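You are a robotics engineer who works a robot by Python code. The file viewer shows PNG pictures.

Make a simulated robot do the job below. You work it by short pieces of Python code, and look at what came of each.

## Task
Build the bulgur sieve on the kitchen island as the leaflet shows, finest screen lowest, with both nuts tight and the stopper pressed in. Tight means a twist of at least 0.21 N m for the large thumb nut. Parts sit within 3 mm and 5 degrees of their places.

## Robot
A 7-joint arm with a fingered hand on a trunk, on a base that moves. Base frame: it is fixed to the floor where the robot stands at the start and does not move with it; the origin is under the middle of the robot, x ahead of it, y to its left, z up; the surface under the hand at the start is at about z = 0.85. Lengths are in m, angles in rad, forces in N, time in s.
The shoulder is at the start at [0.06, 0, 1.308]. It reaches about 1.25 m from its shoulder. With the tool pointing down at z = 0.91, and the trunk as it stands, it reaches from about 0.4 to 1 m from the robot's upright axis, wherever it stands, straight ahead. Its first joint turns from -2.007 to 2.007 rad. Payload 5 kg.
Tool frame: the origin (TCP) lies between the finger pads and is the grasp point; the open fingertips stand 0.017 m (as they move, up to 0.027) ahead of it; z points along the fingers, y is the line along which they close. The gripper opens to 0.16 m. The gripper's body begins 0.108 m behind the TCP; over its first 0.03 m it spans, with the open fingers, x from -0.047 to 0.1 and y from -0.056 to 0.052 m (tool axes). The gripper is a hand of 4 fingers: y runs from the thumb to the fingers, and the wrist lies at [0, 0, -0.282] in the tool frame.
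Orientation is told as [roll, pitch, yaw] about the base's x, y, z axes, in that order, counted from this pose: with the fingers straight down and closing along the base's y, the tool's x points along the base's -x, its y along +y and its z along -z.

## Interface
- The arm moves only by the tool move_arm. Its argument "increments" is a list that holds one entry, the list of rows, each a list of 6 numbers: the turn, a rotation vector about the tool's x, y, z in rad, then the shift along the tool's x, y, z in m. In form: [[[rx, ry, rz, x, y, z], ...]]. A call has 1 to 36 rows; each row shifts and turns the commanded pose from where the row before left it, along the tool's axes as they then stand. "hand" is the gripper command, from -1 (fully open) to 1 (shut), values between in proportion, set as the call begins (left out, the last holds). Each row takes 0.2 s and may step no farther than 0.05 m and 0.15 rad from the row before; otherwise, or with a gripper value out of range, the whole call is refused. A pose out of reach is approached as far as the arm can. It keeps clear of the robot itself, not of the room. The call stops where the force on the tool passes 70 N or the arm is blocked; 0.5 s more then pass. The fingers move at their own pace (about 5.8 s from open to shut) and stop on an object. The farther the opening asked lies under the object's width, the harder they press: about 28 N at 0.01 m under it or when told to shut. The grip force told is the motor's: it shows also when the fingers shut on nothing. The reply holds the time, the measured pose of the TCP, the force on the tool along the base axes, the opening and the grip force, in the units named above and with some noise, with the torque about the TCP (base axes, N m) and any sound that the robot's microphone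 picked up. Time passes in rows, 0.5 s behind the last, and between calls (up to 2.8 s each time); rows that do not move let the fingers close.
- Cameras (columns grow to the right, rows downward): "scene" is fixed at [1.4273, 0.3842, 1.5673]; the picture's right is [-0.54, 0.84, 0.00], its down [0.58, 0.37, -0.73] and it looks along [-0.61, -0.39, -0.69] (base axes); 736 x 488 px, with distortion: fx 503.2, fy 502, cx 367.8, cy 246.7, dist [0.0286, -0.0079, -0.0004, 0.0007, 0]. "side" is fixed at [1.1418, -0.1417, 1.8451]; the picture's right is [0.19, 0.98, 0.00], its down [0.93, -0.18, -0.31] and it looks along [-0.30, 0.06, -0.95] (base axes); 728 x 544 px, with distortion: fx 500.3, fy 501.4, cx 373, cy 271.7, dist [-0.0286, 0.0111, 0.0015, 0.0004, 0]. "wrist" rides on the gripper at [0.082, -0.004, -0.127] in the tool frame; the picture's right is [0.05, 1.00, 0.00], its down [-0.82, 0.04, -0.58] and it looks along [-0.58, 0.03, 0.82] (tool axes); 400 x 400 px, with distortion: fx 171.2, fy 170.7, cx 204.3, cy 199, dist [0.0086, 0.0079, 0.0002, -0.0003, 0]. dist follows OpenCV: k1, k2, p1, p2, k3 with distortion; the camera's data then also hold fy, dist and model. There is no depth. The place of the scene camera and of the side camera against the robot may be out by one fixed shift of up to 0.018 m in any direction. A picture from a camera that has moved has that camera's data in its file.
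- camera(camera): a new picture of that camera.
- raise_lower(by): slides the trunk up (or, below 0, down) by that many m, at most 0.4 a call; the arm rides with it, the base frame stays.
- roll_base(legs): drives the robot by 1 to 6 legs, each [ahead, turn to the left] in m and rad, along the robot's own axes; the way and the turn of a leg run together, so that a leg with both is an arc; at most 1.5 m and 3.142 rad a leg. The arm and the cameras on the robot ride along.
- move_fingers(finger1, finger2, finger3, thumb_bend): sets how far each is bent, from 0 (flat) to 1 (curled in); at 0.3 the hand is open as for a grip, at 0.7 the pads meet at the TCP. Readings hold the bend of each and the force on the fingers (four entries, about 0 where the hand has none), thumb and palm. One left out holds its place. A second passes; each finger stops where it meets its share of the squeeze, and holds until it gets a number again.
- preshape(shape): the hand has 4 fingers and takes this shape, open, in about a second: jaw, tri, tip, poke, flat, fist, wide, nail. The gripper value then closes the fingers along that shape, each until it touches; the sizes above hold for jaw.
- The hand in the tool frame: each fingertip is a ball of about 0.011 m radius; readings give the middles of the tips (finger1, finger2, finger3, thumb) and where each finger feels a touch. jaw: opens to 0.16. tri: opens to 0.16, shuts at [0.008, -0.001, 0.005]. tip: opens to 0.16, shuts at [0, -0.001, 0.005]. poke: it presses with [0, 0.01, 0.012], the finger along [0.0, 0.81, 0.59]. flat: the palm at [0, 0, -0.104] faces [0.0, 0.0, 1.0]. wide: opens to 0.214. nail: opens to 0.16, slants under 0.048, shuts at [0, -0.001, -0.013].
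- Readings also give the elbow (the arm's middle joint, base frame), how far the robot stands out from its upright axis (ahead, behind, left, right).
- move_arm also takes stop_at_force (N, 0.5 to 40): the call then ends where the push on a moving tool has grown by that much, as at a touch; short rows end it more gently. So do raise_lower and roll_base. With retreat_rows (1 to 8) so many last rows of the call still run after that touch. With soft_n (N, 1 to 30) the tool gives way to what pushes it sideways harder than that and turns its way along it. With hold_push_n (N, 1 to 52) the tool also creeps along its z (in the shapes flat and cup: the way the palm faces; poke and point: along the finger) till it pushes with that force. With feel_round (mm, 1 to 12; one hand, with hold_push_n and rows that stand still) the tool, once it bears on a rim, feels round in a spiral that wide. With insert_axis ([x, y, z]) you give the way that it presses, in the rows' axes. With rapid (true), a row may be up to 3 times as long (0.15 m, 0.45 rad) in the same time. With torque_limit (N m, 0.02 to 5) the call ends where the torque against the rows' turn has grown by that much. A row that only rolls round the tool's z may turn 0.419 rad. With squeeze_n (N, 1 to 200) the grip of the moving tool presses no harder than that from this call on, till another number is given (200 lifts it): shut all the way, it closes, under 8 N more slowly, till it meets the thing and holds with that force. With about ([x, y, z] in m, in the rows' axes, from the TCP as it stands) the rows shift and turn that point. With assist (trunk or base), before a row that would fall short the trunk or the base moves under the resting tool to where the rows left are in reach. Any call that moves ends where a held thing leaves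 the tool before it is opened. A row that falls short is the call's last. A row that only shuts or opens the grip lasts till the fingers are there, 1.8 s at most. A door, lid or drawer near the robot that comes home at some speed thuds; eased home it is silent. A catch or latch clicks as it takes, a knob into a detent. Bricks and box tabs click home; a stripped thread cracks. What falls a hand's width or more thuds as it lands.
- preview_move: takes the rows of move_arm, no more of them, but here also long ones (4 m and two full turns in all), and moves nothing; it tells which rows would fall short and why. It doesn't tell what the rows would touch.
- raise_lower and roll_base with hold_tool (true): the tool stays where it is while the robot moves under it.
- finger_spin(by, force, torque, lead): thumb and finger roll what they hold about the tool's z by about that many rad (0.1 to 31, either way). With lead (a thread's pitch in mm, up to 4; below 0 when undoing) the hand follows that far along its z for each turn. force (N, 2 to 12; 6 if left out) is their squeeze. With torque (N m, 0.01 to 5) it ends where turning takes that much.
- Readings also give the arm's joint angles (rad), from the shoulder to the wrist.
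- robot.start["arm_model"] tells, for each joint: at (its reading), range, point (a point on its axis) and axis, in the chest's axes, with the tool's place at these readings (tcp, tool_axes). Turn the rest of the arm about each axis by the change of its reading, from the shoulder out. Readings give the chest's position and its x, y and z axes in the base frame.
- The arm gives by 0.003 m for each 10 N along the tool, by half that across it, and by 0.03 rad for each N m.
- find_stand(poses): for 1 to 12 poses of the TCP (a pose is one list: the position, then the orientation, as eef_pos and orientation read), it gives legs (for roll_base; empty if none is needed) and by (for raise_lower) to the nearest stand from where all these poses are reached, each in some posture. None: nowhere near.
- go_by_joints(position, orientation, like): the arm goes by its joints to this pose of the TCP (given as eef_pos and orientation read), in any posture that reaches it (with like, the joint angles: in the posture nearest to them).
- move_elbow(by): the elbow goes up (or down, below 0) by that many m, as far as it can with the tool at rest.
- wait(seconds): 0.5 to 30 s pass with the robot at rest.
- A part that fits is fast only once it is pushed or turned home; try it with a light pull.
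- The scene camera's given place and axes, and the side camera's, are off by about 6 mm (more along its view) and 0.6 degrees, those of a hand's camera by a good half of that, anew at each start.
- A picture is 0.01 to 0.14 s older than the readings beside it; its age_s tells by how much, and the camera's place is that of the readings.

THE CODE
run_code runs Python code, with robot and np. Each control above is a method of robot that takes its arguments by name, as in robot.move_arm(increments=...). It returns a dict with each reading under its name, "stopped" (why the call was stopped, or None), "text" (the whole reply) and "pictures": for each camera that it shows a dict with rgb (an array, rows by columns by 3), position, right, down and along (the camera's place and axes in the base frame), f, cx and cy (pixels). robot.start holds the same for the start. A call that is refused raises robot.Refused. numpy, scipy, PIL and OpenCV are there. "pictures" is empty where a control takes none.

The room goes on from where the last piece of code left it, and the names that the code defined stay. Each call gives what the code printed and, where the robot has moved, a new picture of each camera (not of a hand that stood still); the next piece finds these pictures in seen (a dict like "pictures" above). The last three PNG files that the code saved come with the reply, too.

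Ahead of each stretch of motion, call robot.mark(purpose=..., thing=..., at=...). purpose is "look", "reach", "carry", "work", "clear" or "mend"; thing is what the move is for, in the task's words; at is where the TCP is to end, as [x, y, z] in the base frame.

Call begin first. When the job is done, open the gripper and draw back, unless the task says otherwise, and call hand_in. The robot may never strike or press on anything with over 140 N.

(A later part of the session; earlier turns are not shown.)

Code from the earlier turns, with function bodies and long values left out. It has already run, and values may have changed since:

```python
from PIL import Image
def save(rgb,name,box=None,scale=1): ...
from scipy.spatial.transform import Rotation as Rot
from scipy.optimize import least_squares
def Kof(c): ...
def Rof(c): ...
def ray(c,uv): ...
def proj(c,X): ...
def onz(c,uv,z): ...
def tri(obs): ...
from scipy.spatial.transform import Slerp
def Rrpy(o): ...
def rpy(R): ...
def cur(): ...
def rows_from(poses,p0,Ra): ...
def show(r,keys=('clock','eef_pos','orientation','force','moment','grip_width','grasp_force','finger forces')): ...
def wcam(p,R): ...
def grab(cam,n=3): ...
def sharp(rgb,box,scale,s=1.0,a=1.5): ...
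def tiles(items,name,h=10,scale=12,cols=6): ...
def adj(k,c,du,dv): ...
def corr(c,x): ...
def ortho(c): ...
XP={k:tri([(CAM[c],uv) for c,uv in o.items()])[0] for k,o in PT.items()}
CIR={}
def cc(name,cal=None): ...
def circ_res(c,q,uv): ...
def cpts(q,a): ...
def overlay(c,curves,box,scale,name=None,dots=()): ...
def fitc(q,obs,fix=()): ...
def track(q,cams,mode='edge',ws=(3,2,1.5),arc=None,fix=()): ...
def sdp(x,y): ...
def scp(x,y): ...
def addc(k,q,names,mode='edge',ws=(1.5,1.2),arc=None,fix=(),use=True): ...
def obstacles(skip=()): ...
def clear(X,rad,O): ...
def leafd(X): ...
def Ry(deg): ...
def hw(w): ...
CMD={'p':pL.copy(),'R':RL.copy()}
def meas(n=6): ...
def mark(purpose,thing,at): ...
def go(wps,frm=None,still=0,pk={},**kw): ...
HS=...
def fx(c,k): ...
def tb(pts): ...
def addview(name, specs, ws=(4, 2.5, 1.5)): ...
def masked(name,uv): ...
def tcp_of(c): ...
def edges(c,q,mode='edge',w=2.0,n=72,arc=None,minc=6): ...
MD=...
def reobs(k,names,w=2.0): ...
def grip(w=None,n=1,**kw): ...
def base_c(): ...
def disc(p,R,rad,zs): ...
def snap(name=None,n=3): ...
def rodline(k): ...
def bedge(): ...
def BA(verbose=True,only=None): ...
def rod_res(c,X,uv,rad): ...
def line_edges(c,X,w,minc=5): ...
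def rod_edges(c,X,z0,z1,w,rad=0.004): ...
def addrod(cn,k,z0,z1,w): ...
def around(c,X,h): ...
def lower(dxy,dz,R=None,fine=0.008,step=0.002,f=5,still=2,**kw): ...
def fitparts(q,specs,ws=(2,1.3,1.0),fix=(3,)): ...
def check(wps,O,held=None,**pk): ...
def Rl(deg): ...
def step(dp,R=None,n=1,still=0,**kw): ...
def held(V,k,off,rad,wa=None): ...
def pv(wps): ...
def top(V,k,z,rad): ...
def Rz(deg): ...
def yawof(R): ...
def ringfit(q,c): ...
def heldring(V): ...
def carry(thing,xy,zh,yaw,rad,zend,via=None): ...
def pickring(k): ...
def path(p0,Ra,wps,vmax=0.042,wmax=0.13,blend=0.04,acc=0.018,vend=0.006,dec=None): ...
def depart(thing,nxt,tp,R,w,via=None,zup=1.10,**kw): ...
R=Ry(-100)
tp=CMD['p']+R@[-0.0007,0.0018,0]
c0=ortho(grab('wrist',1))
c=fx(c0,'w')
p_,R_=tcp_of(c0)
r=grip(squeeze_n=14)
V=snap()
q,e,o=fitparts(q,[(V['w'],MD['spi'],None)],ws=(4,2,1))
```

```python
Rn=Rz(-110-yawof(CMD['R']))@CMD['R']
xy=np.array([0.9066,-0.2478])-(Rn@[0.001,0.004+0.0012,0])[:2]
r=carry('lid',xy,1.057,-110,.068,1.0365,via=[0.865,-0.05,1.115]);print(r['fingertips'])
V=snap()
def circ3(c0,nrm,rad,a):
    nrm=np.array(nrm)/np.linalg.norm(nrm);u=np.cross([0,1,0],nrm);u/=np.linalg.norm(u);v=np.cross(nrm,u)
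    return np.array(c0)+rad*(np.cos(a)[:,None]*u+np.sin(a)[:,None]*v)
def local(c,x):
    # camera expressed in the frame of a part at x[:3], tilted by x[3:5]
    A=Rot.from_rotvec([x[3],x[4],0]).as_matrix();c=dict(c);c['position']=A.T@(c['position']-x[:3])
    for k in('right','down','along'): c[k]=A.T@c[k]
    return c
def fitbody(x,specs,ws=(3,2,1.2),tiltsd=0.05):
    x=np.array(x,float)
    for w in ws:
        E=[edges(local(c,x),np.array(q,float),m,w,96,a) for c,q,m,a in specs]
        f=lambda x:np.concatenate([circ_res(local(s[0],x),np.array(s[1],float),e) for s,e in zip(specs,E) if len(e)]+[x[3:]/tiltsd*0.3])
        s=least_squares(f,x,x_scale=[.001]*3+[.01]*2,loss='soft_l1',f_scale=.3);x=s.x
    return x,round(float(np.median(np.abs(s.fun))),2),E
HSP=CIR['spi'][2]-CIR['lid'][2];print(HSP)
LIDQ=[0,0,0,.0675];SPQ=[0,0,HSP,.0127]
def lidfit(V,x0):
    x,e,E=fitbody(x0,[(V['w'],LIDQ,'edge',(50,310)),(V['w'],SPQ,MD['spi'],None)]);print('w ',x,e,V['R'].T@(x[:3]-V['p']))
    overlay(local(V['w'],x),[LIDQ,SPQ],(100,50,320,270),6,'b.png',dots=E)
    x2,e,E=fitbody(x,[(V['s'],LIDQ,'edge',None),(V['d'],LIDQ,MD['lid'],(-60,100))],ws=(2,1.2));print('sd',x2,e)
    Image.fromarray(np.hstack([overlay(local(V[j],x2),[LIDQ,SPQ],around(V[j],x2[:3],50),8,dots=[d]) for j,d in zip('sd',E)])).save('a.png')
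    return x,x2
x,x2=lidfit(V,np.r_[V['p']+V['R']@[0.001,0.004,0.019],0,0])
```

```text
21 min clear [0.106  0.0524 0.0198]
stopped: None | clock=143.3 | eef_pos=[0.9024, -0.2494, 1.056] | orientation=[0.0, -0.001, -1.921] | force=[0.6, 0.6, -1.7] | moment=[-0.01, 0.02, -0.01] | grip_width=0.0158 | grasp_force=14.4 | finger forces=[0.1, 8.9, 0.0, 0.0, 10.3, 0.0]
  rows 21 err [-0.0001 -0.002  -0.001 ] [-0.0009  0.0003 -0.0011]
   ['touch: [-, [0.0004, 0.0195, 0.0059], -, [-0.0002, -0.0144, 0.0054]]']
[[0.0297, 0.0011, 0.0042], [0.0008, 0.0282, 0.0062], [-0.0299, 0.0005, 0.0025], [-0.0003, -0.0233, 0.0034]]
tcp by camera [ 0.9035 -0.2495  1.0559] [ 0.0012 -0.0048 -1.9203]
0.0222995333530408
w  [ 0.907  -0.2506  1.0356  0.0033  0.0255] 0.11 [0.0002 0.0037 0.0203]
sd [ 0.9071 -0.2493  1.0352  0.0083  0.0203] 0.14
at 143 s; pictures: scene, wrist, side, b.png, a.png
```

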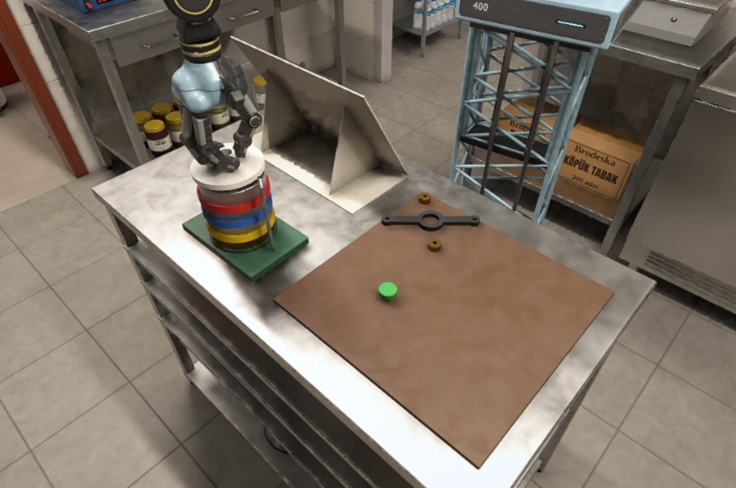

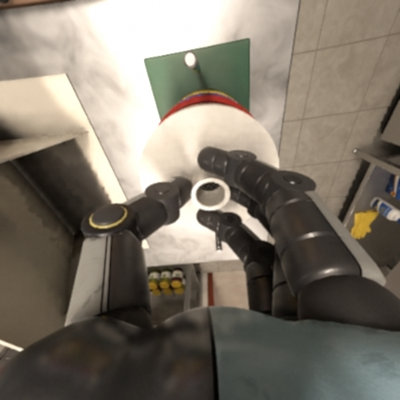

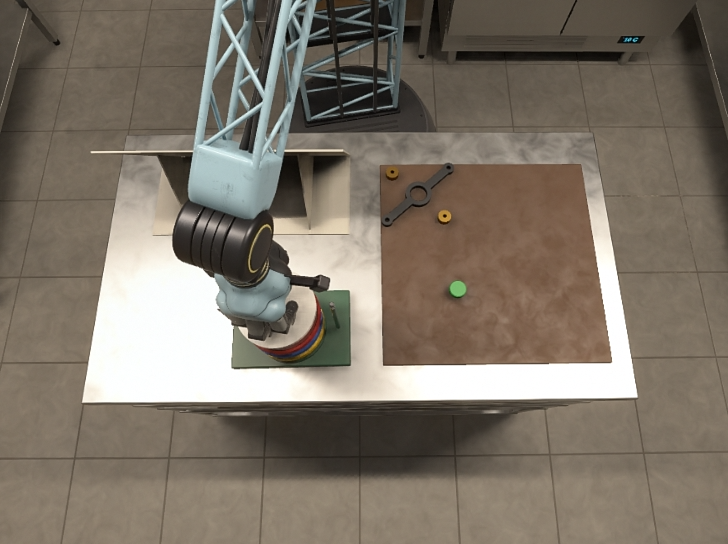

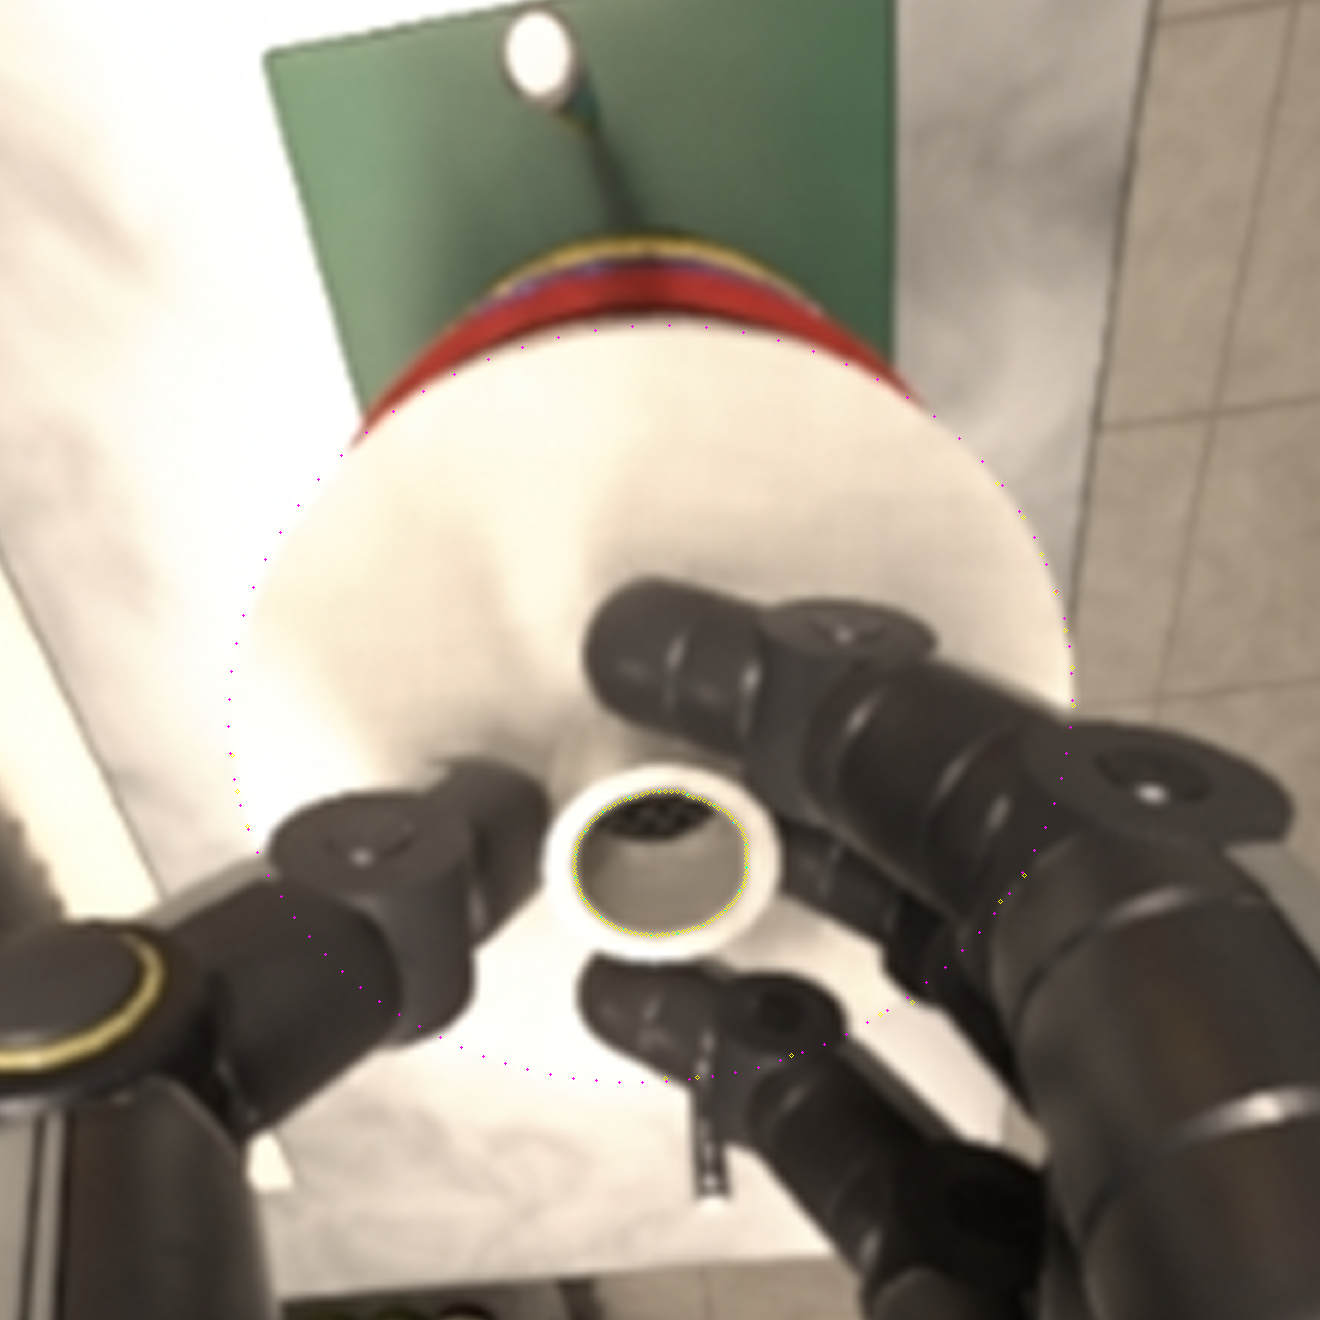

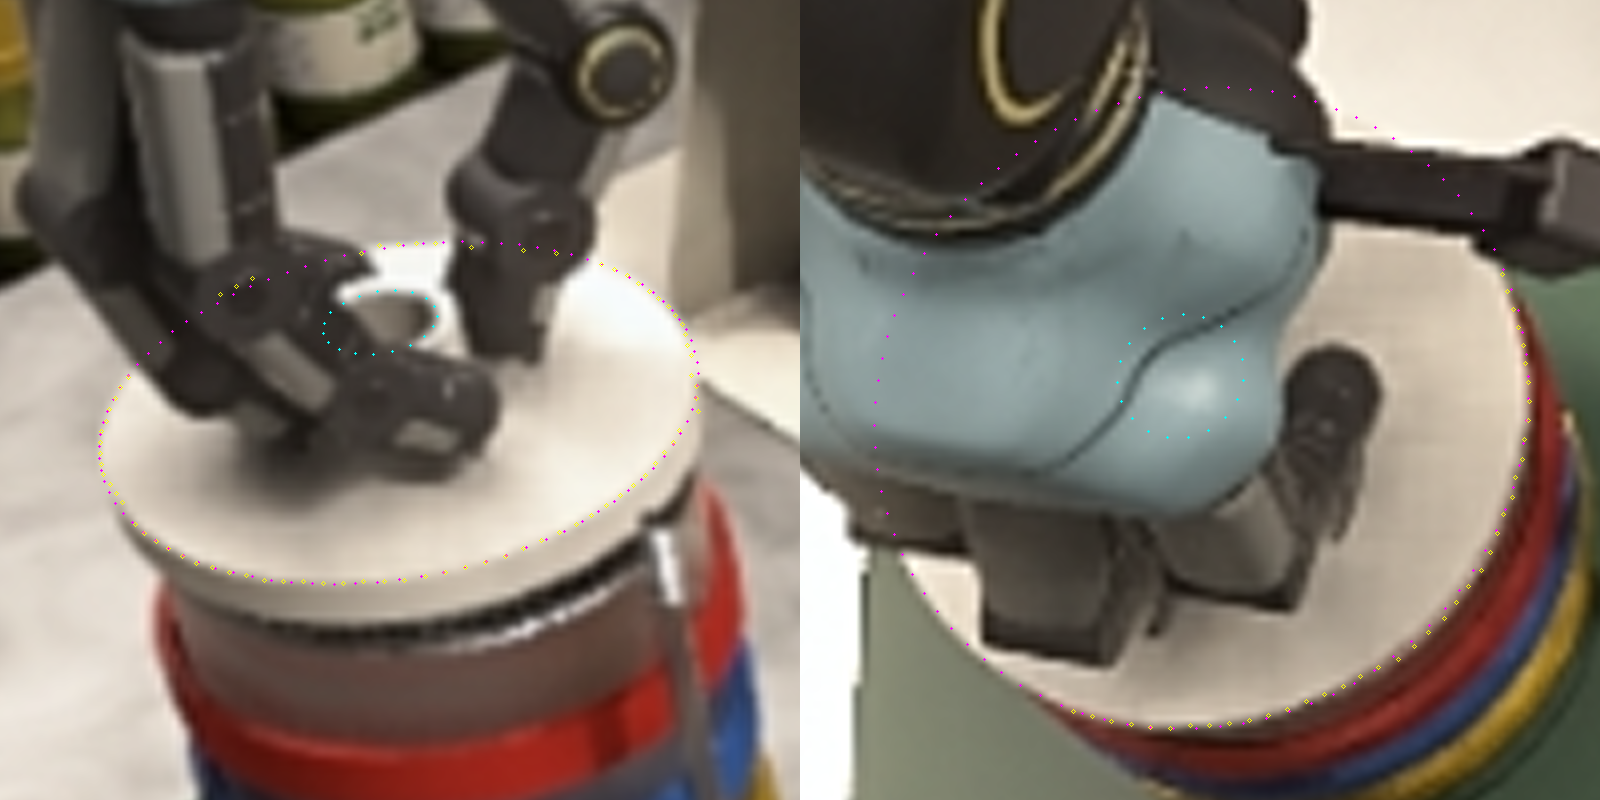

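```python
V17=V
Rn=Rot.from_rotvec([-0.006,-0.019,0]).as_matrix()@CMD['R']
r=lower([-0.0010,0.0008],0.025,R=Rn,fine=0.012,f=4)
V=snap();x,x2=lidfit(V,np.r_[V['p']+V['R']@[0.0002,0.0037,0.0203],0,0])
```

```text
stopped: stopped in row 9: the force on the tool changed by as much as was asked; the commanded pose now lies on the row's line, as far along as the tool got | clock=145.6 | eef_pos=[0.9015, -0.2476, 1.0366] | orientation=[0.018, 0.0, -1.92] | force=[0.2, 0.6, 1.7] | moment=[0.02, 0.04, 0.0] | grip_width=0.0159 | grasp_force=13.9 | finger forces=[0.0, 9.1, 0.0, 0.0, 11.4, 0.0]
   ['touch: [-, [0.0002, 0.02, 0.0062], -, [0.0, -0.0158, 0.0057]]', "stopped in row 9: the force on the tool changed by as much as was asked; the commanded pose now lies on the row's line, as far along as the tool got"]
  err [ 0.     -0.001   0.0046]
tcp by camera [ 0.9026 -0.2461  1.0369] [ 0.018  -0.0008 -1.921 ]
w  [ 0.9066 -0.2479  1.0166 -0.0259  0.0004] 0.15 [-0.0003  0.004   0.0203]
sd [ 0.9064 -0.2476  1.0153 -0.0008 -0.0075] 0.19
at 146 s; pictures: scene, wrist, side, b.png, a.png
```

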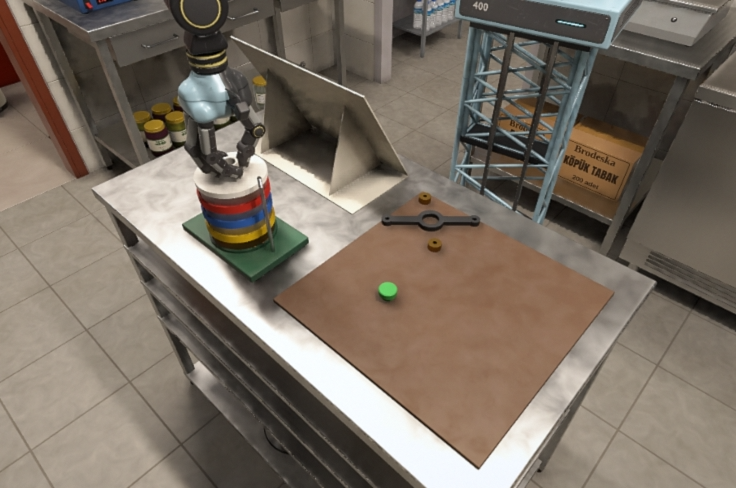

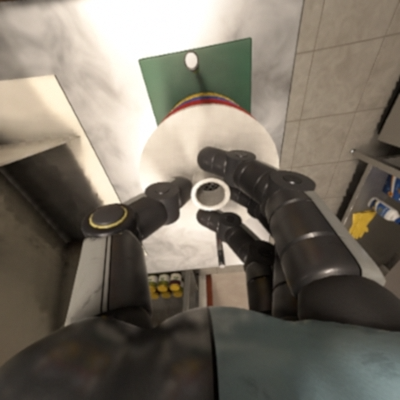

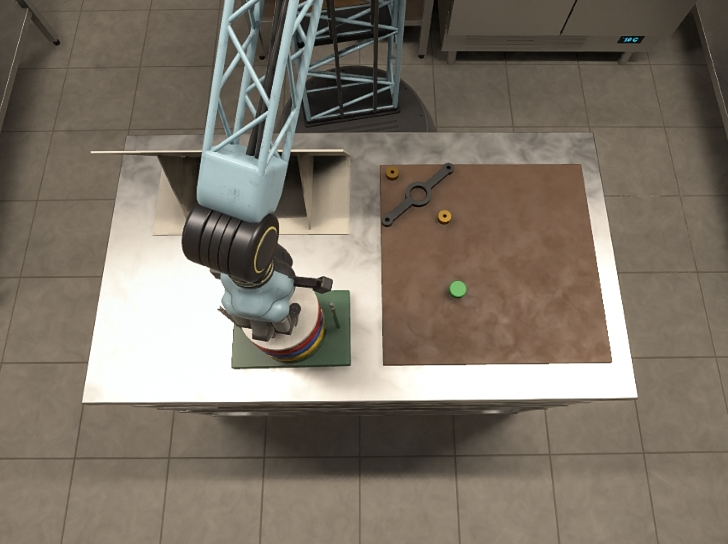

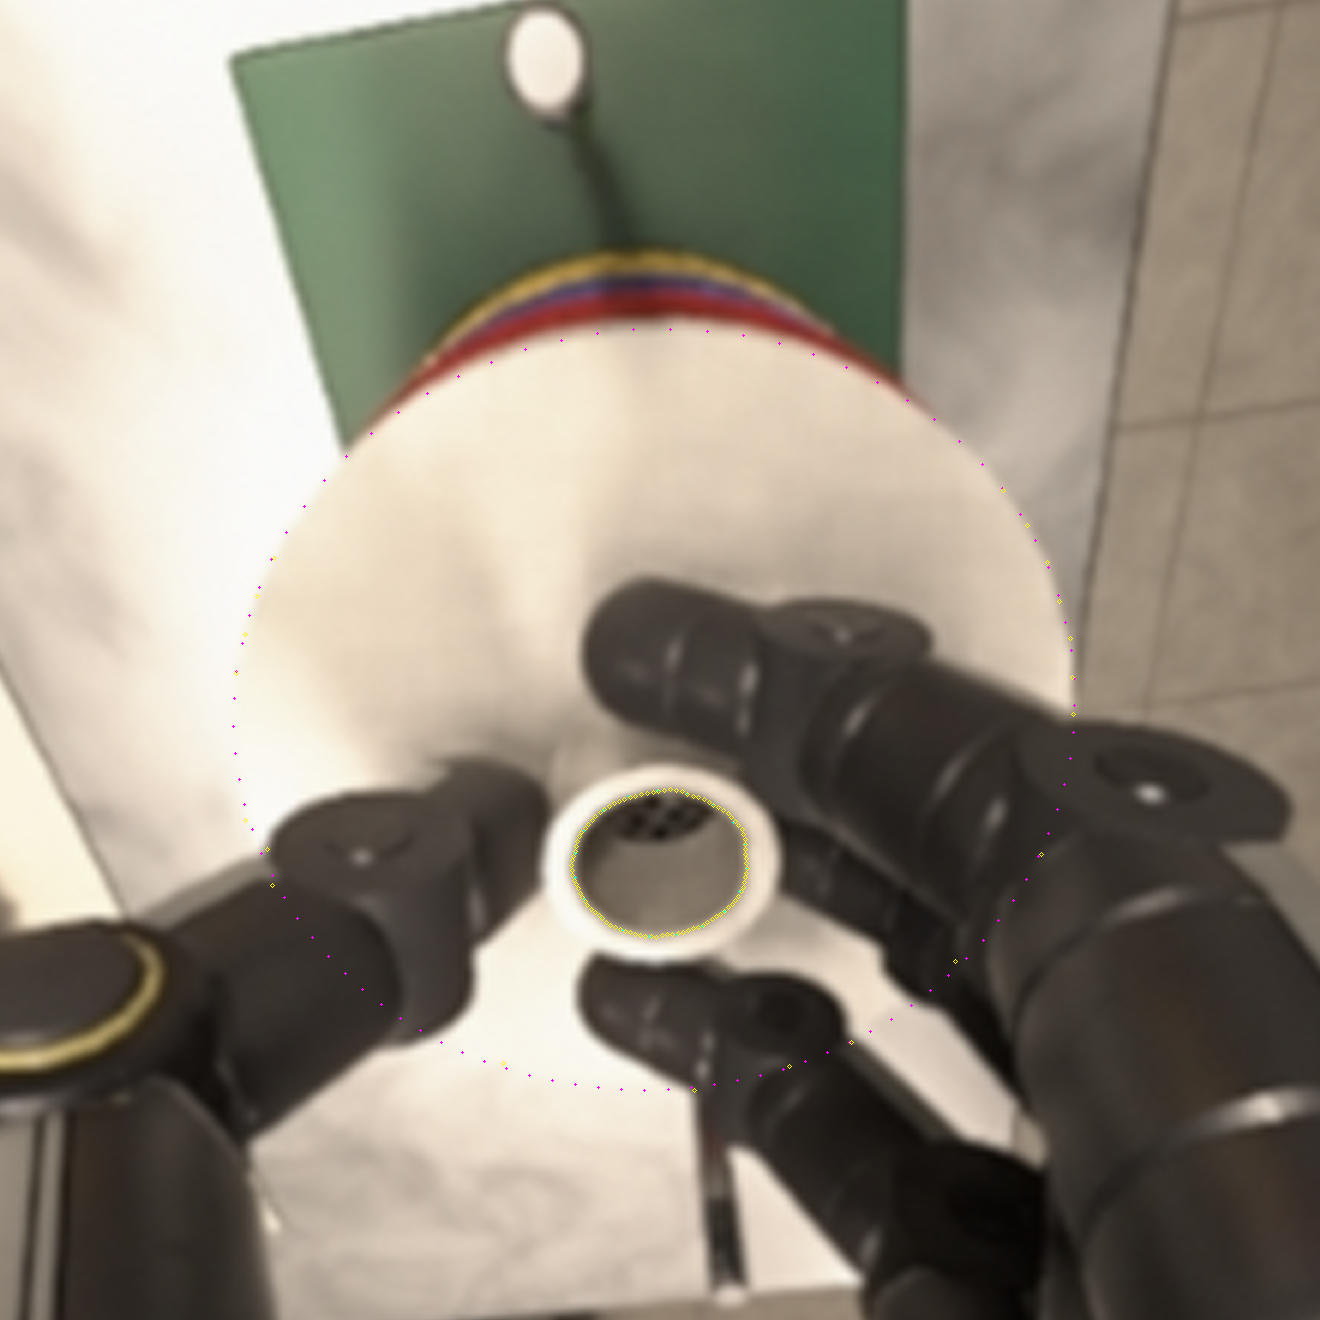

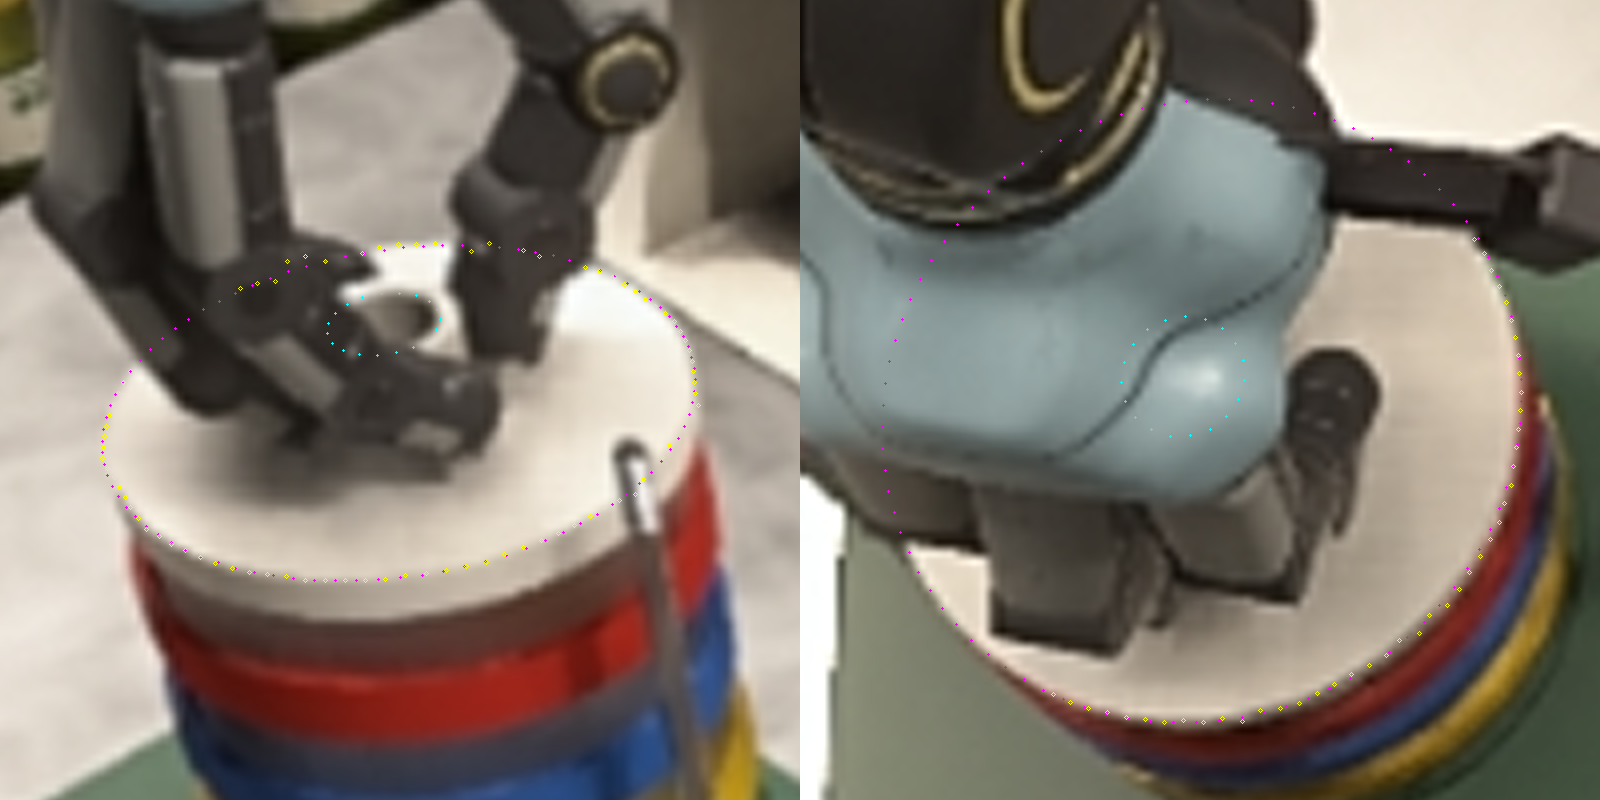

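```python
V18=V
bm=(XP['barA']+XP['barB'])/2;dv=XP['barB']-XP['barA'];byaw=np.degrees(np.arctan2(dv[1],dv[0]))-180;print(bm,byaw,np.linalg.norm(dv))
R=Ry(byaw);print([R.T@(XP[k]-bm) for k in('nut1','nut2')])
tp=np.r_[bm[:2],0.925]+0.001*R[:,1]
HS0=HS.copy();HS=np.array([[x,y,z] for x in(-.03,0,.03) for y,z in((.045,.006),(.065,-.04),(.05,-.08))]+[[0,-.045,.004],[0,-.065,-.04],[0,-.05,-.08],[.082,0,-.127],[-.06,0,-.11]])
r=depart('lid','clamp bar',tp,R,0.064,via=[0.83,-0.05,1.10])
V=snap()
x2,e,E=fitbody([0.9066,-0.248,1.0155,0,0],[(V['s'],LIDQ,'edge',None),(V['d'],LIDQ,'edge',None),(V['s'],SPQ,MD['spi'],None),(V['d'],SPQ,MD['spi'],None)],ws=(2,1.2));print('lid',x2,e);LID=x2
Image.fromarray(np.hstack([overlay(local(V[j],x2),[LIDQ,SPQ],around(V[j],x2[:3],66),6,dots=[d]) for j,d in zip('sd',E)])).save('b.png')
overlay(V['w'],[np.r_[bm,.028],np.r_[bm,.019],np.r_[XP['barA'],.0055],np.r_[XP['barB'],.0055],np.r_[XP['nut1'],.014],np.r_[XP['nut2'],.014]],(90,20,330,270),6,'a.png');
```

```text
[0.6648 0.0583 0.8694] -57.63175777691559 0.18427792697827955
[array([-0.0069, -0.0743, -0.0026]), array([ 0.0029,  0.0763, -0.0026])]
stopped: None | clock=147.6 | eef_pos=[0.9014, -0.2475, 1.0368] | orientation=[0.018, 0.0, -1.92] | force=[-0.5, 0.2, 0.8] | moment=[-0.02, 0.07, 0.0] | grip_width=0.0686 | grasp_force=0.1 | finger forces=[0.1, 0.0, 0.1, 0.1, 0.7, 0.0]
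  tips [[0.0298, 0.0419, 0.0061], [0.0002, 0.0474, 0.0071], [-0.0302, 0.0424, 0.0068], [-0.0006, -0.0478, 0.0036]] [0.54, 0.51, 0.54, 0.53]
   ['mean force: [0.21, -0.14, 1.05]', 'touch: [-, -, -, [0.0, -0.0547, 0.018]]']
17 min clear [0.073  0.0329]
stopped: None | clock=151.3 | eef_pos=[0.6662, 0.0579, 0.925] | orientation=[0.0, -0.001, -1.006] | force=[0.2, -0.2, 0.4] | moment=[0.0, 0.0, -0.01] | grip_width=0.0639 | grasp_force=0.1 | finger forces=[0.0, 0.0, 0.0, 0.0, 0.1, 0.1]
  rows 17 err [ 0.0005 -0.0009 -0.    ] [-0.0008 -0.0005 -0.0001]
tcp by camera [0.6655 0.057  0.9228] [ 0.0016 -0.0035 -1.0062]
lid [ 0.906  -0.2481  1.0152 -0.0008 -0.0004] 0.1
at 151 s; pictures: scene, wrist, side, b.png, a.png
```

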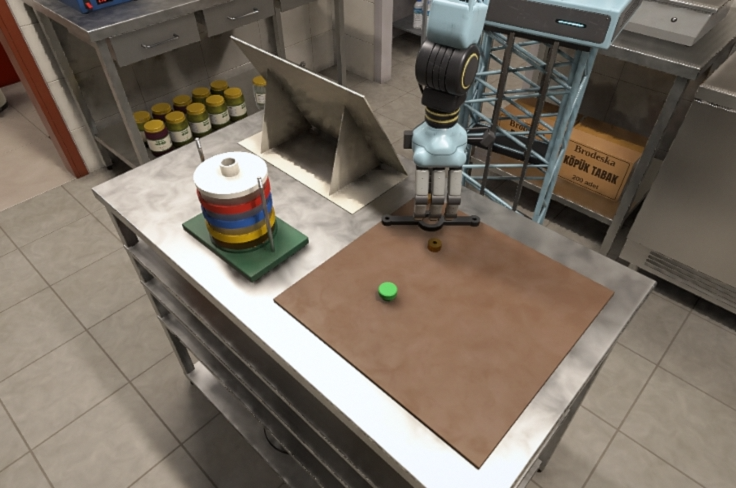

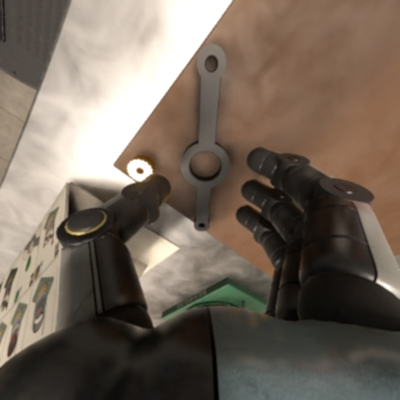

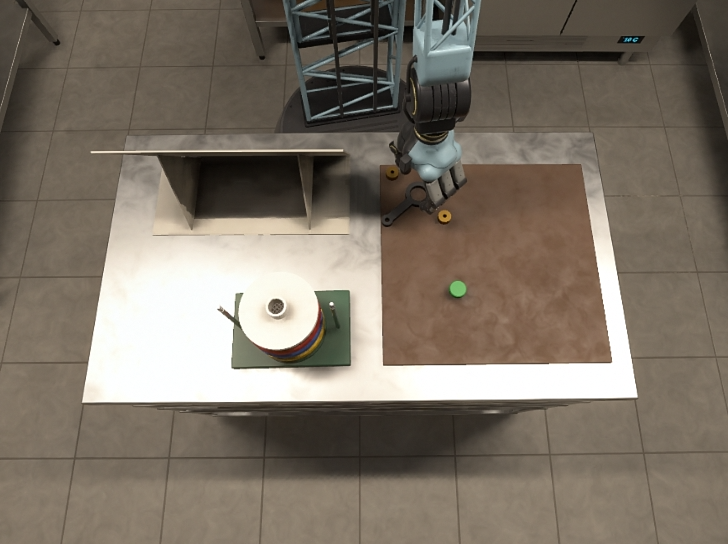

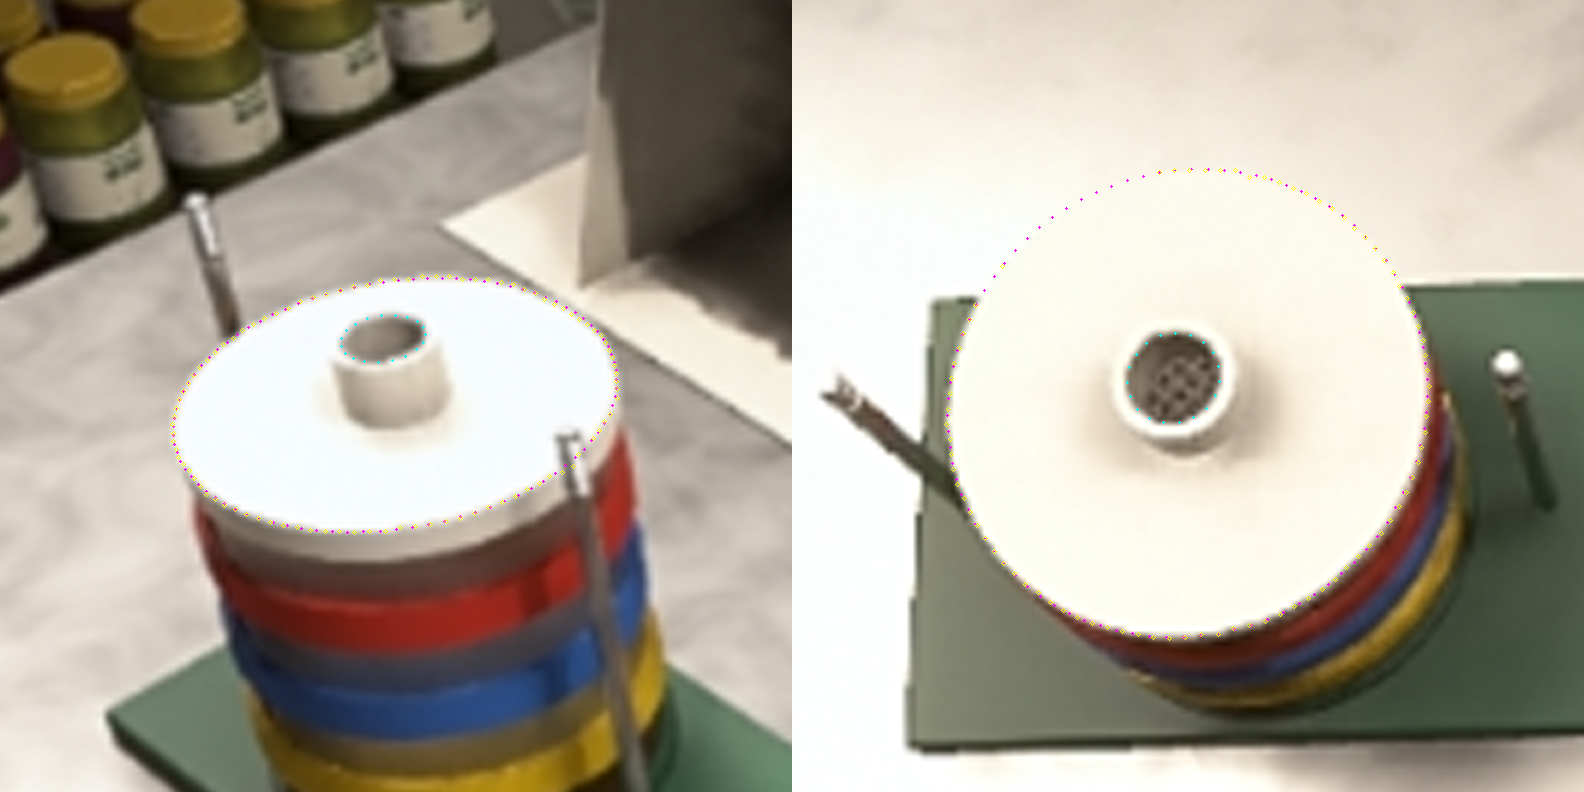

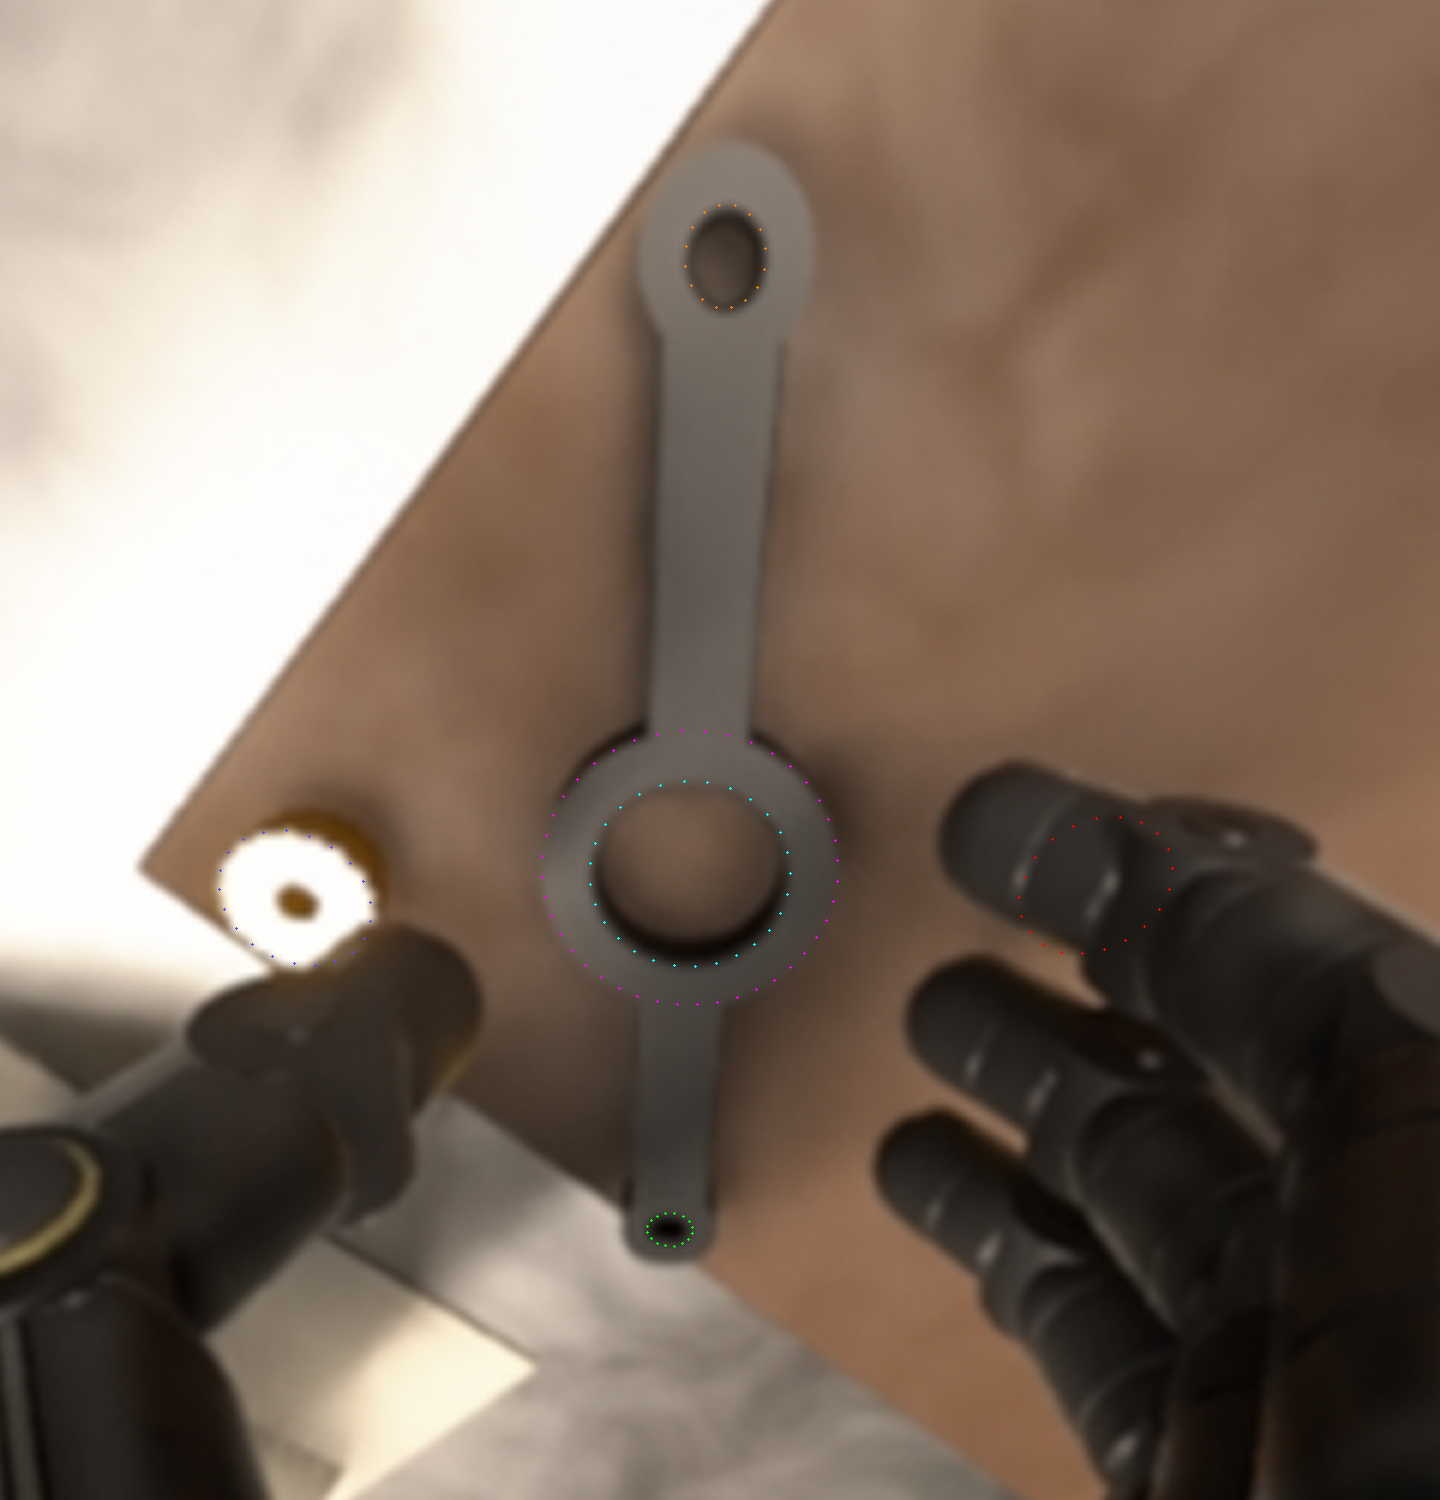

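```python
V19=V
R=Rl(byaw);pm=(V['p']+cur()[0])/2
d=np.r_[bm[:2],0]+0.0008*R[:,1]-pm
mark('reach','clamp bar',np.r_[bm[:2],0.877])
r=lower(d[:2],0.0495,R=R,fine=0.006,step=0.0015,f=3,still=1)
V=snap()
BR=[0,0,0,.019]
q,e,o=fitparts(np.r_[bm,.028],[(V['w'],(-.5,0,1),None)],fix=(2,3));print(q,e,V['R'].T@(q[:3]-V['p']))
overlay(V['w'],[np.r_[bm,.028],np.r_[bm,.019],np.r_[XP['barA'],.0055],np.r_[XP['barB'],.0055],np.r_[XP['nut1'],.014],np.r_[XP['nut2'],.014]],(90,20,330,270),6,'a.png');
```

```text
stopped: stopped in row 14: the force on the tool changed by as much as was asked; the commanded pose now lies on the row's line, as far along as the tool got | clock=154.6 | eef_pos=[0.6659, 0.0597, 0.8786] | orientation=[0.008, -0.003, -1.009] | force=[1.1, 0.5, 0.2] | moment=[0.02, 0.0, 0.01] | grip_width=0.0639 | grasp_force=0.0 | finger forces=[0.0, 0.6, 0.1, 0.0, 0.5, 0.0]
   ['touch: [-, [0.0023, 0.043, 0.0188], -, [0.0022, -0.0506, 0.0172]]', "stopped in row 14: the force on the tool changed by as much as was asked; the commanded pose now lies on the row's line, as far along as the tool got"]
  err [ 0.0006 -0.0004  0.0031]
tcp by camera [0.6662 0.0593 0.8779] [ 0.0117 -0.0016 -1.0064]
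[0.6655 0.0584 0.8694 0.028 ] 0.09 [-0.0004 -0.0012  0.0085]
at 155 s; pictures: scene, wrist, side, a.png
```

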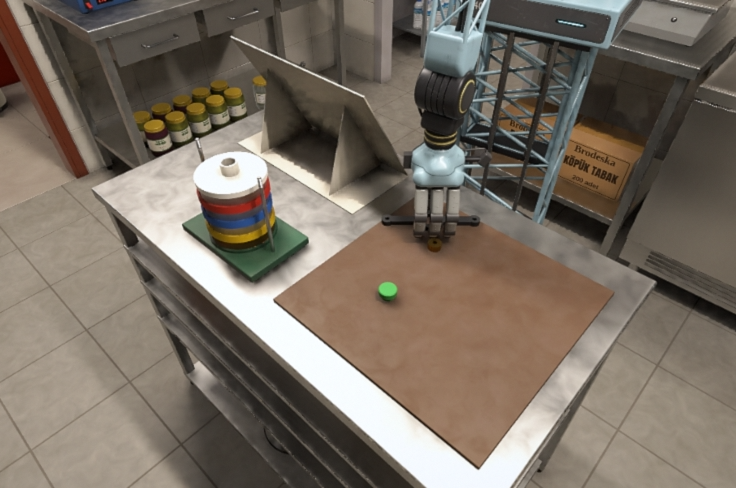

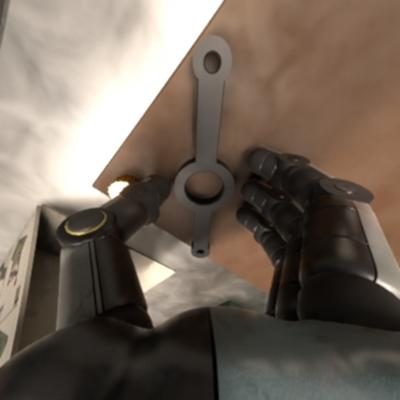

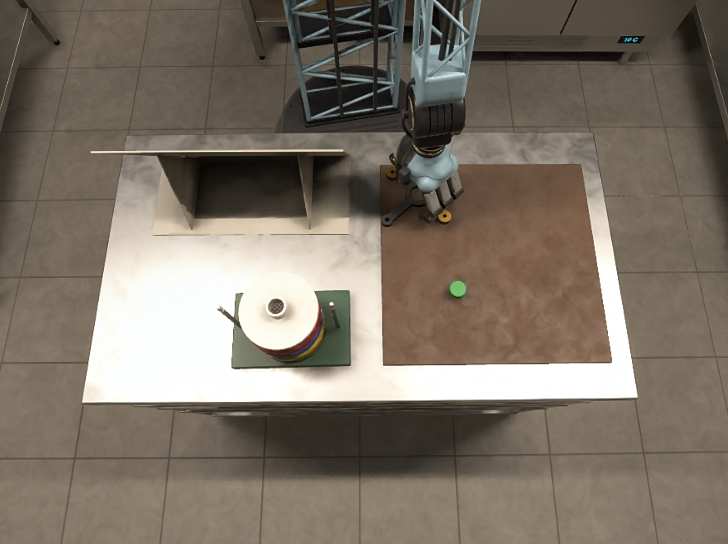

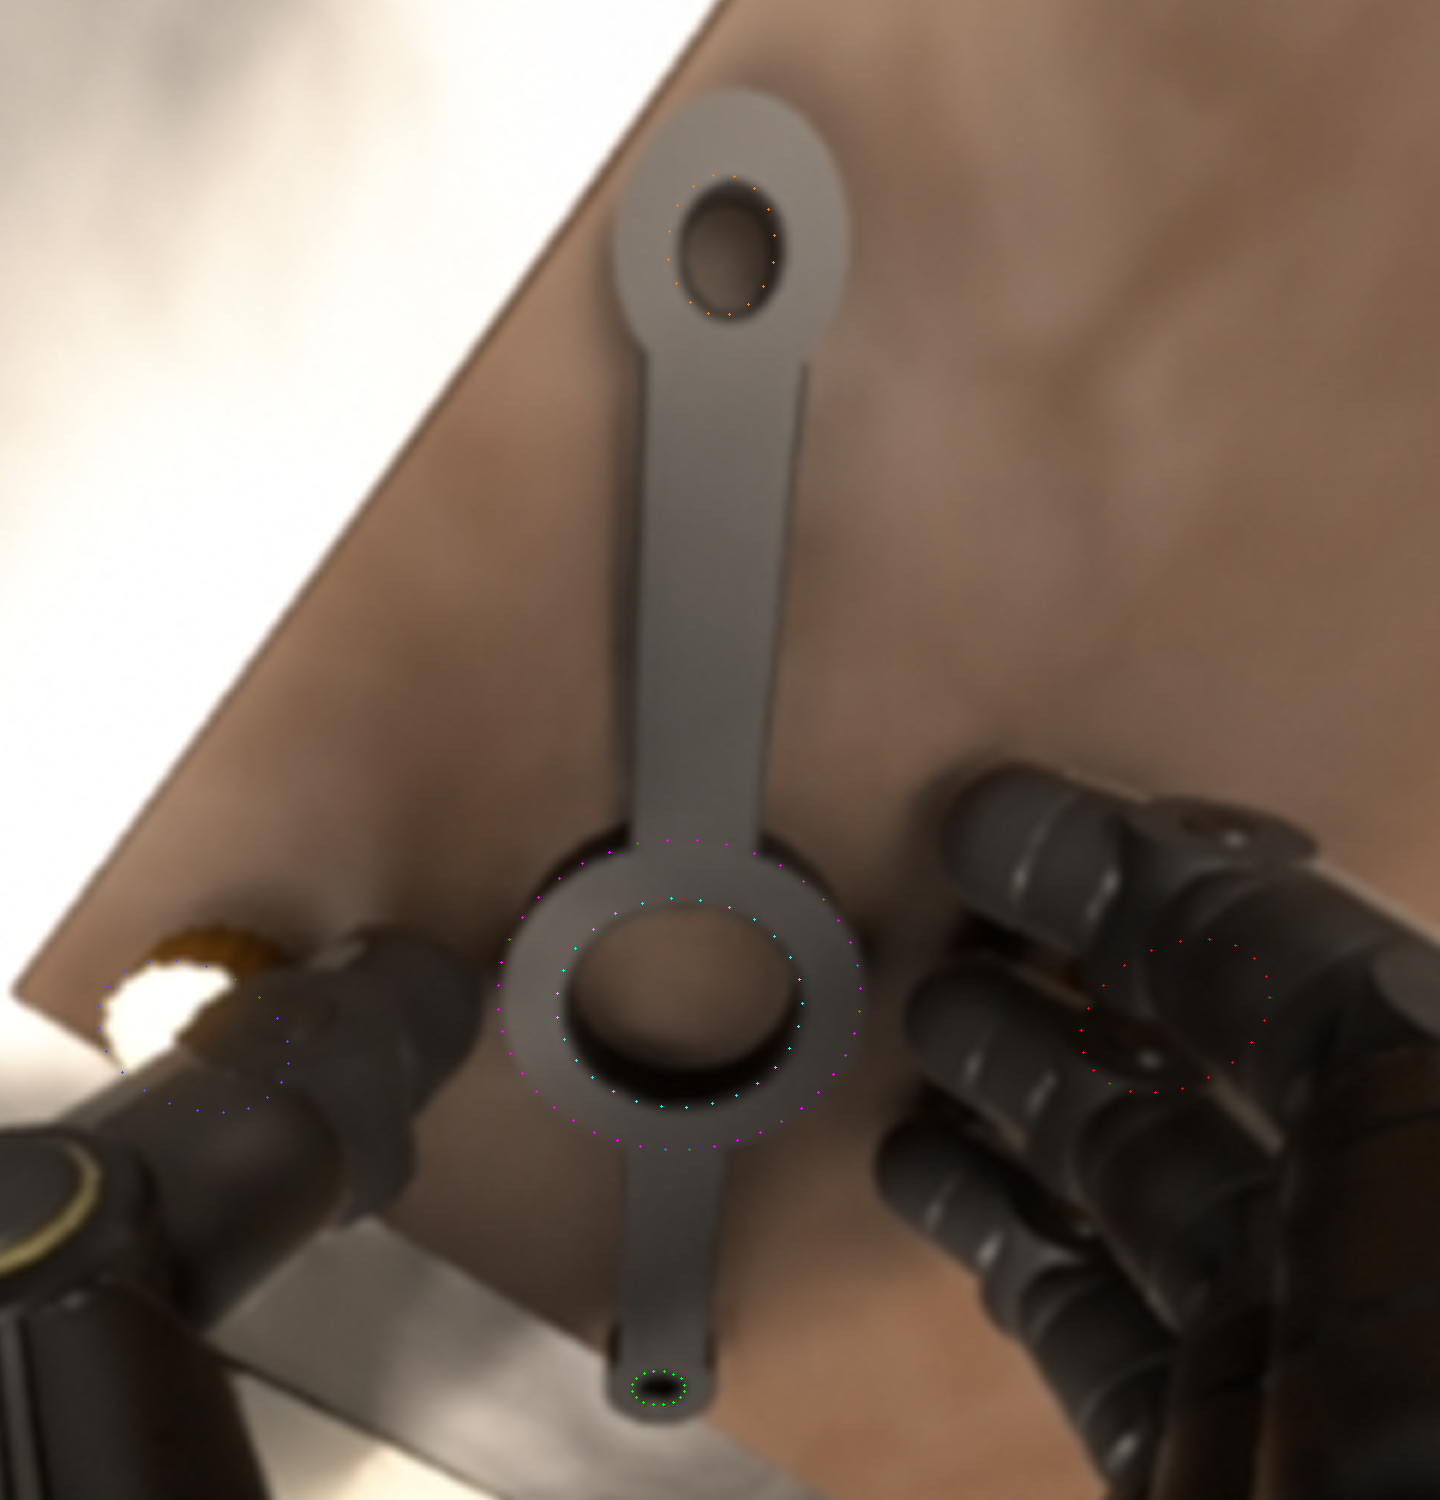

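```python
V20=V
r=step([0,0,-0.0009],still=6,hand=1.0,squeeze_n=12)
V=snap()
overlay(V['w'],[np.r_[bm,.028],np.r_[bm,.019],np.r_[XP['barA'],.0055],np.r_[XP['barB'],.0055]],(90,20,330,270),6,'a.png');
```

```text
stopped: None | clock=158.1 | eef_pos=[0.6659, 0.0592, 0.8787] | orientation=[0.007, 0.0, -1.005] | force=[-0.4, 0.0, 3.4] | moment=[-0.04, 0.06, 0.02] | grip_width=0.0402 | grasp_force=12.0 | finger forces=[3.7, 3.8, 4.2, 0.1, 12.1, 0.0]
   ['mean force: [-0.11, -0.23, 2.78]', 'touch: [[0.0237, 0.012, 0.0074], [-0.0015, 0.026, 0.0068], [-0.0247, 0.0121, 0.009], [0.0001, -0.0313, 0.0083]]'] [[0.0293, 0.0175, 0.0066], [0.0, 0.0345, 0.0059], [-0.0298, 0.0176, 0.0072], [0.0, -0.0405, 0.0043]]
tcp by camera [0.6662 0.0588 0.8779] [ 0.0097 -0.0011 -1.006 ]
at 158 s; pictures: scene, wrist, side, a.png
```

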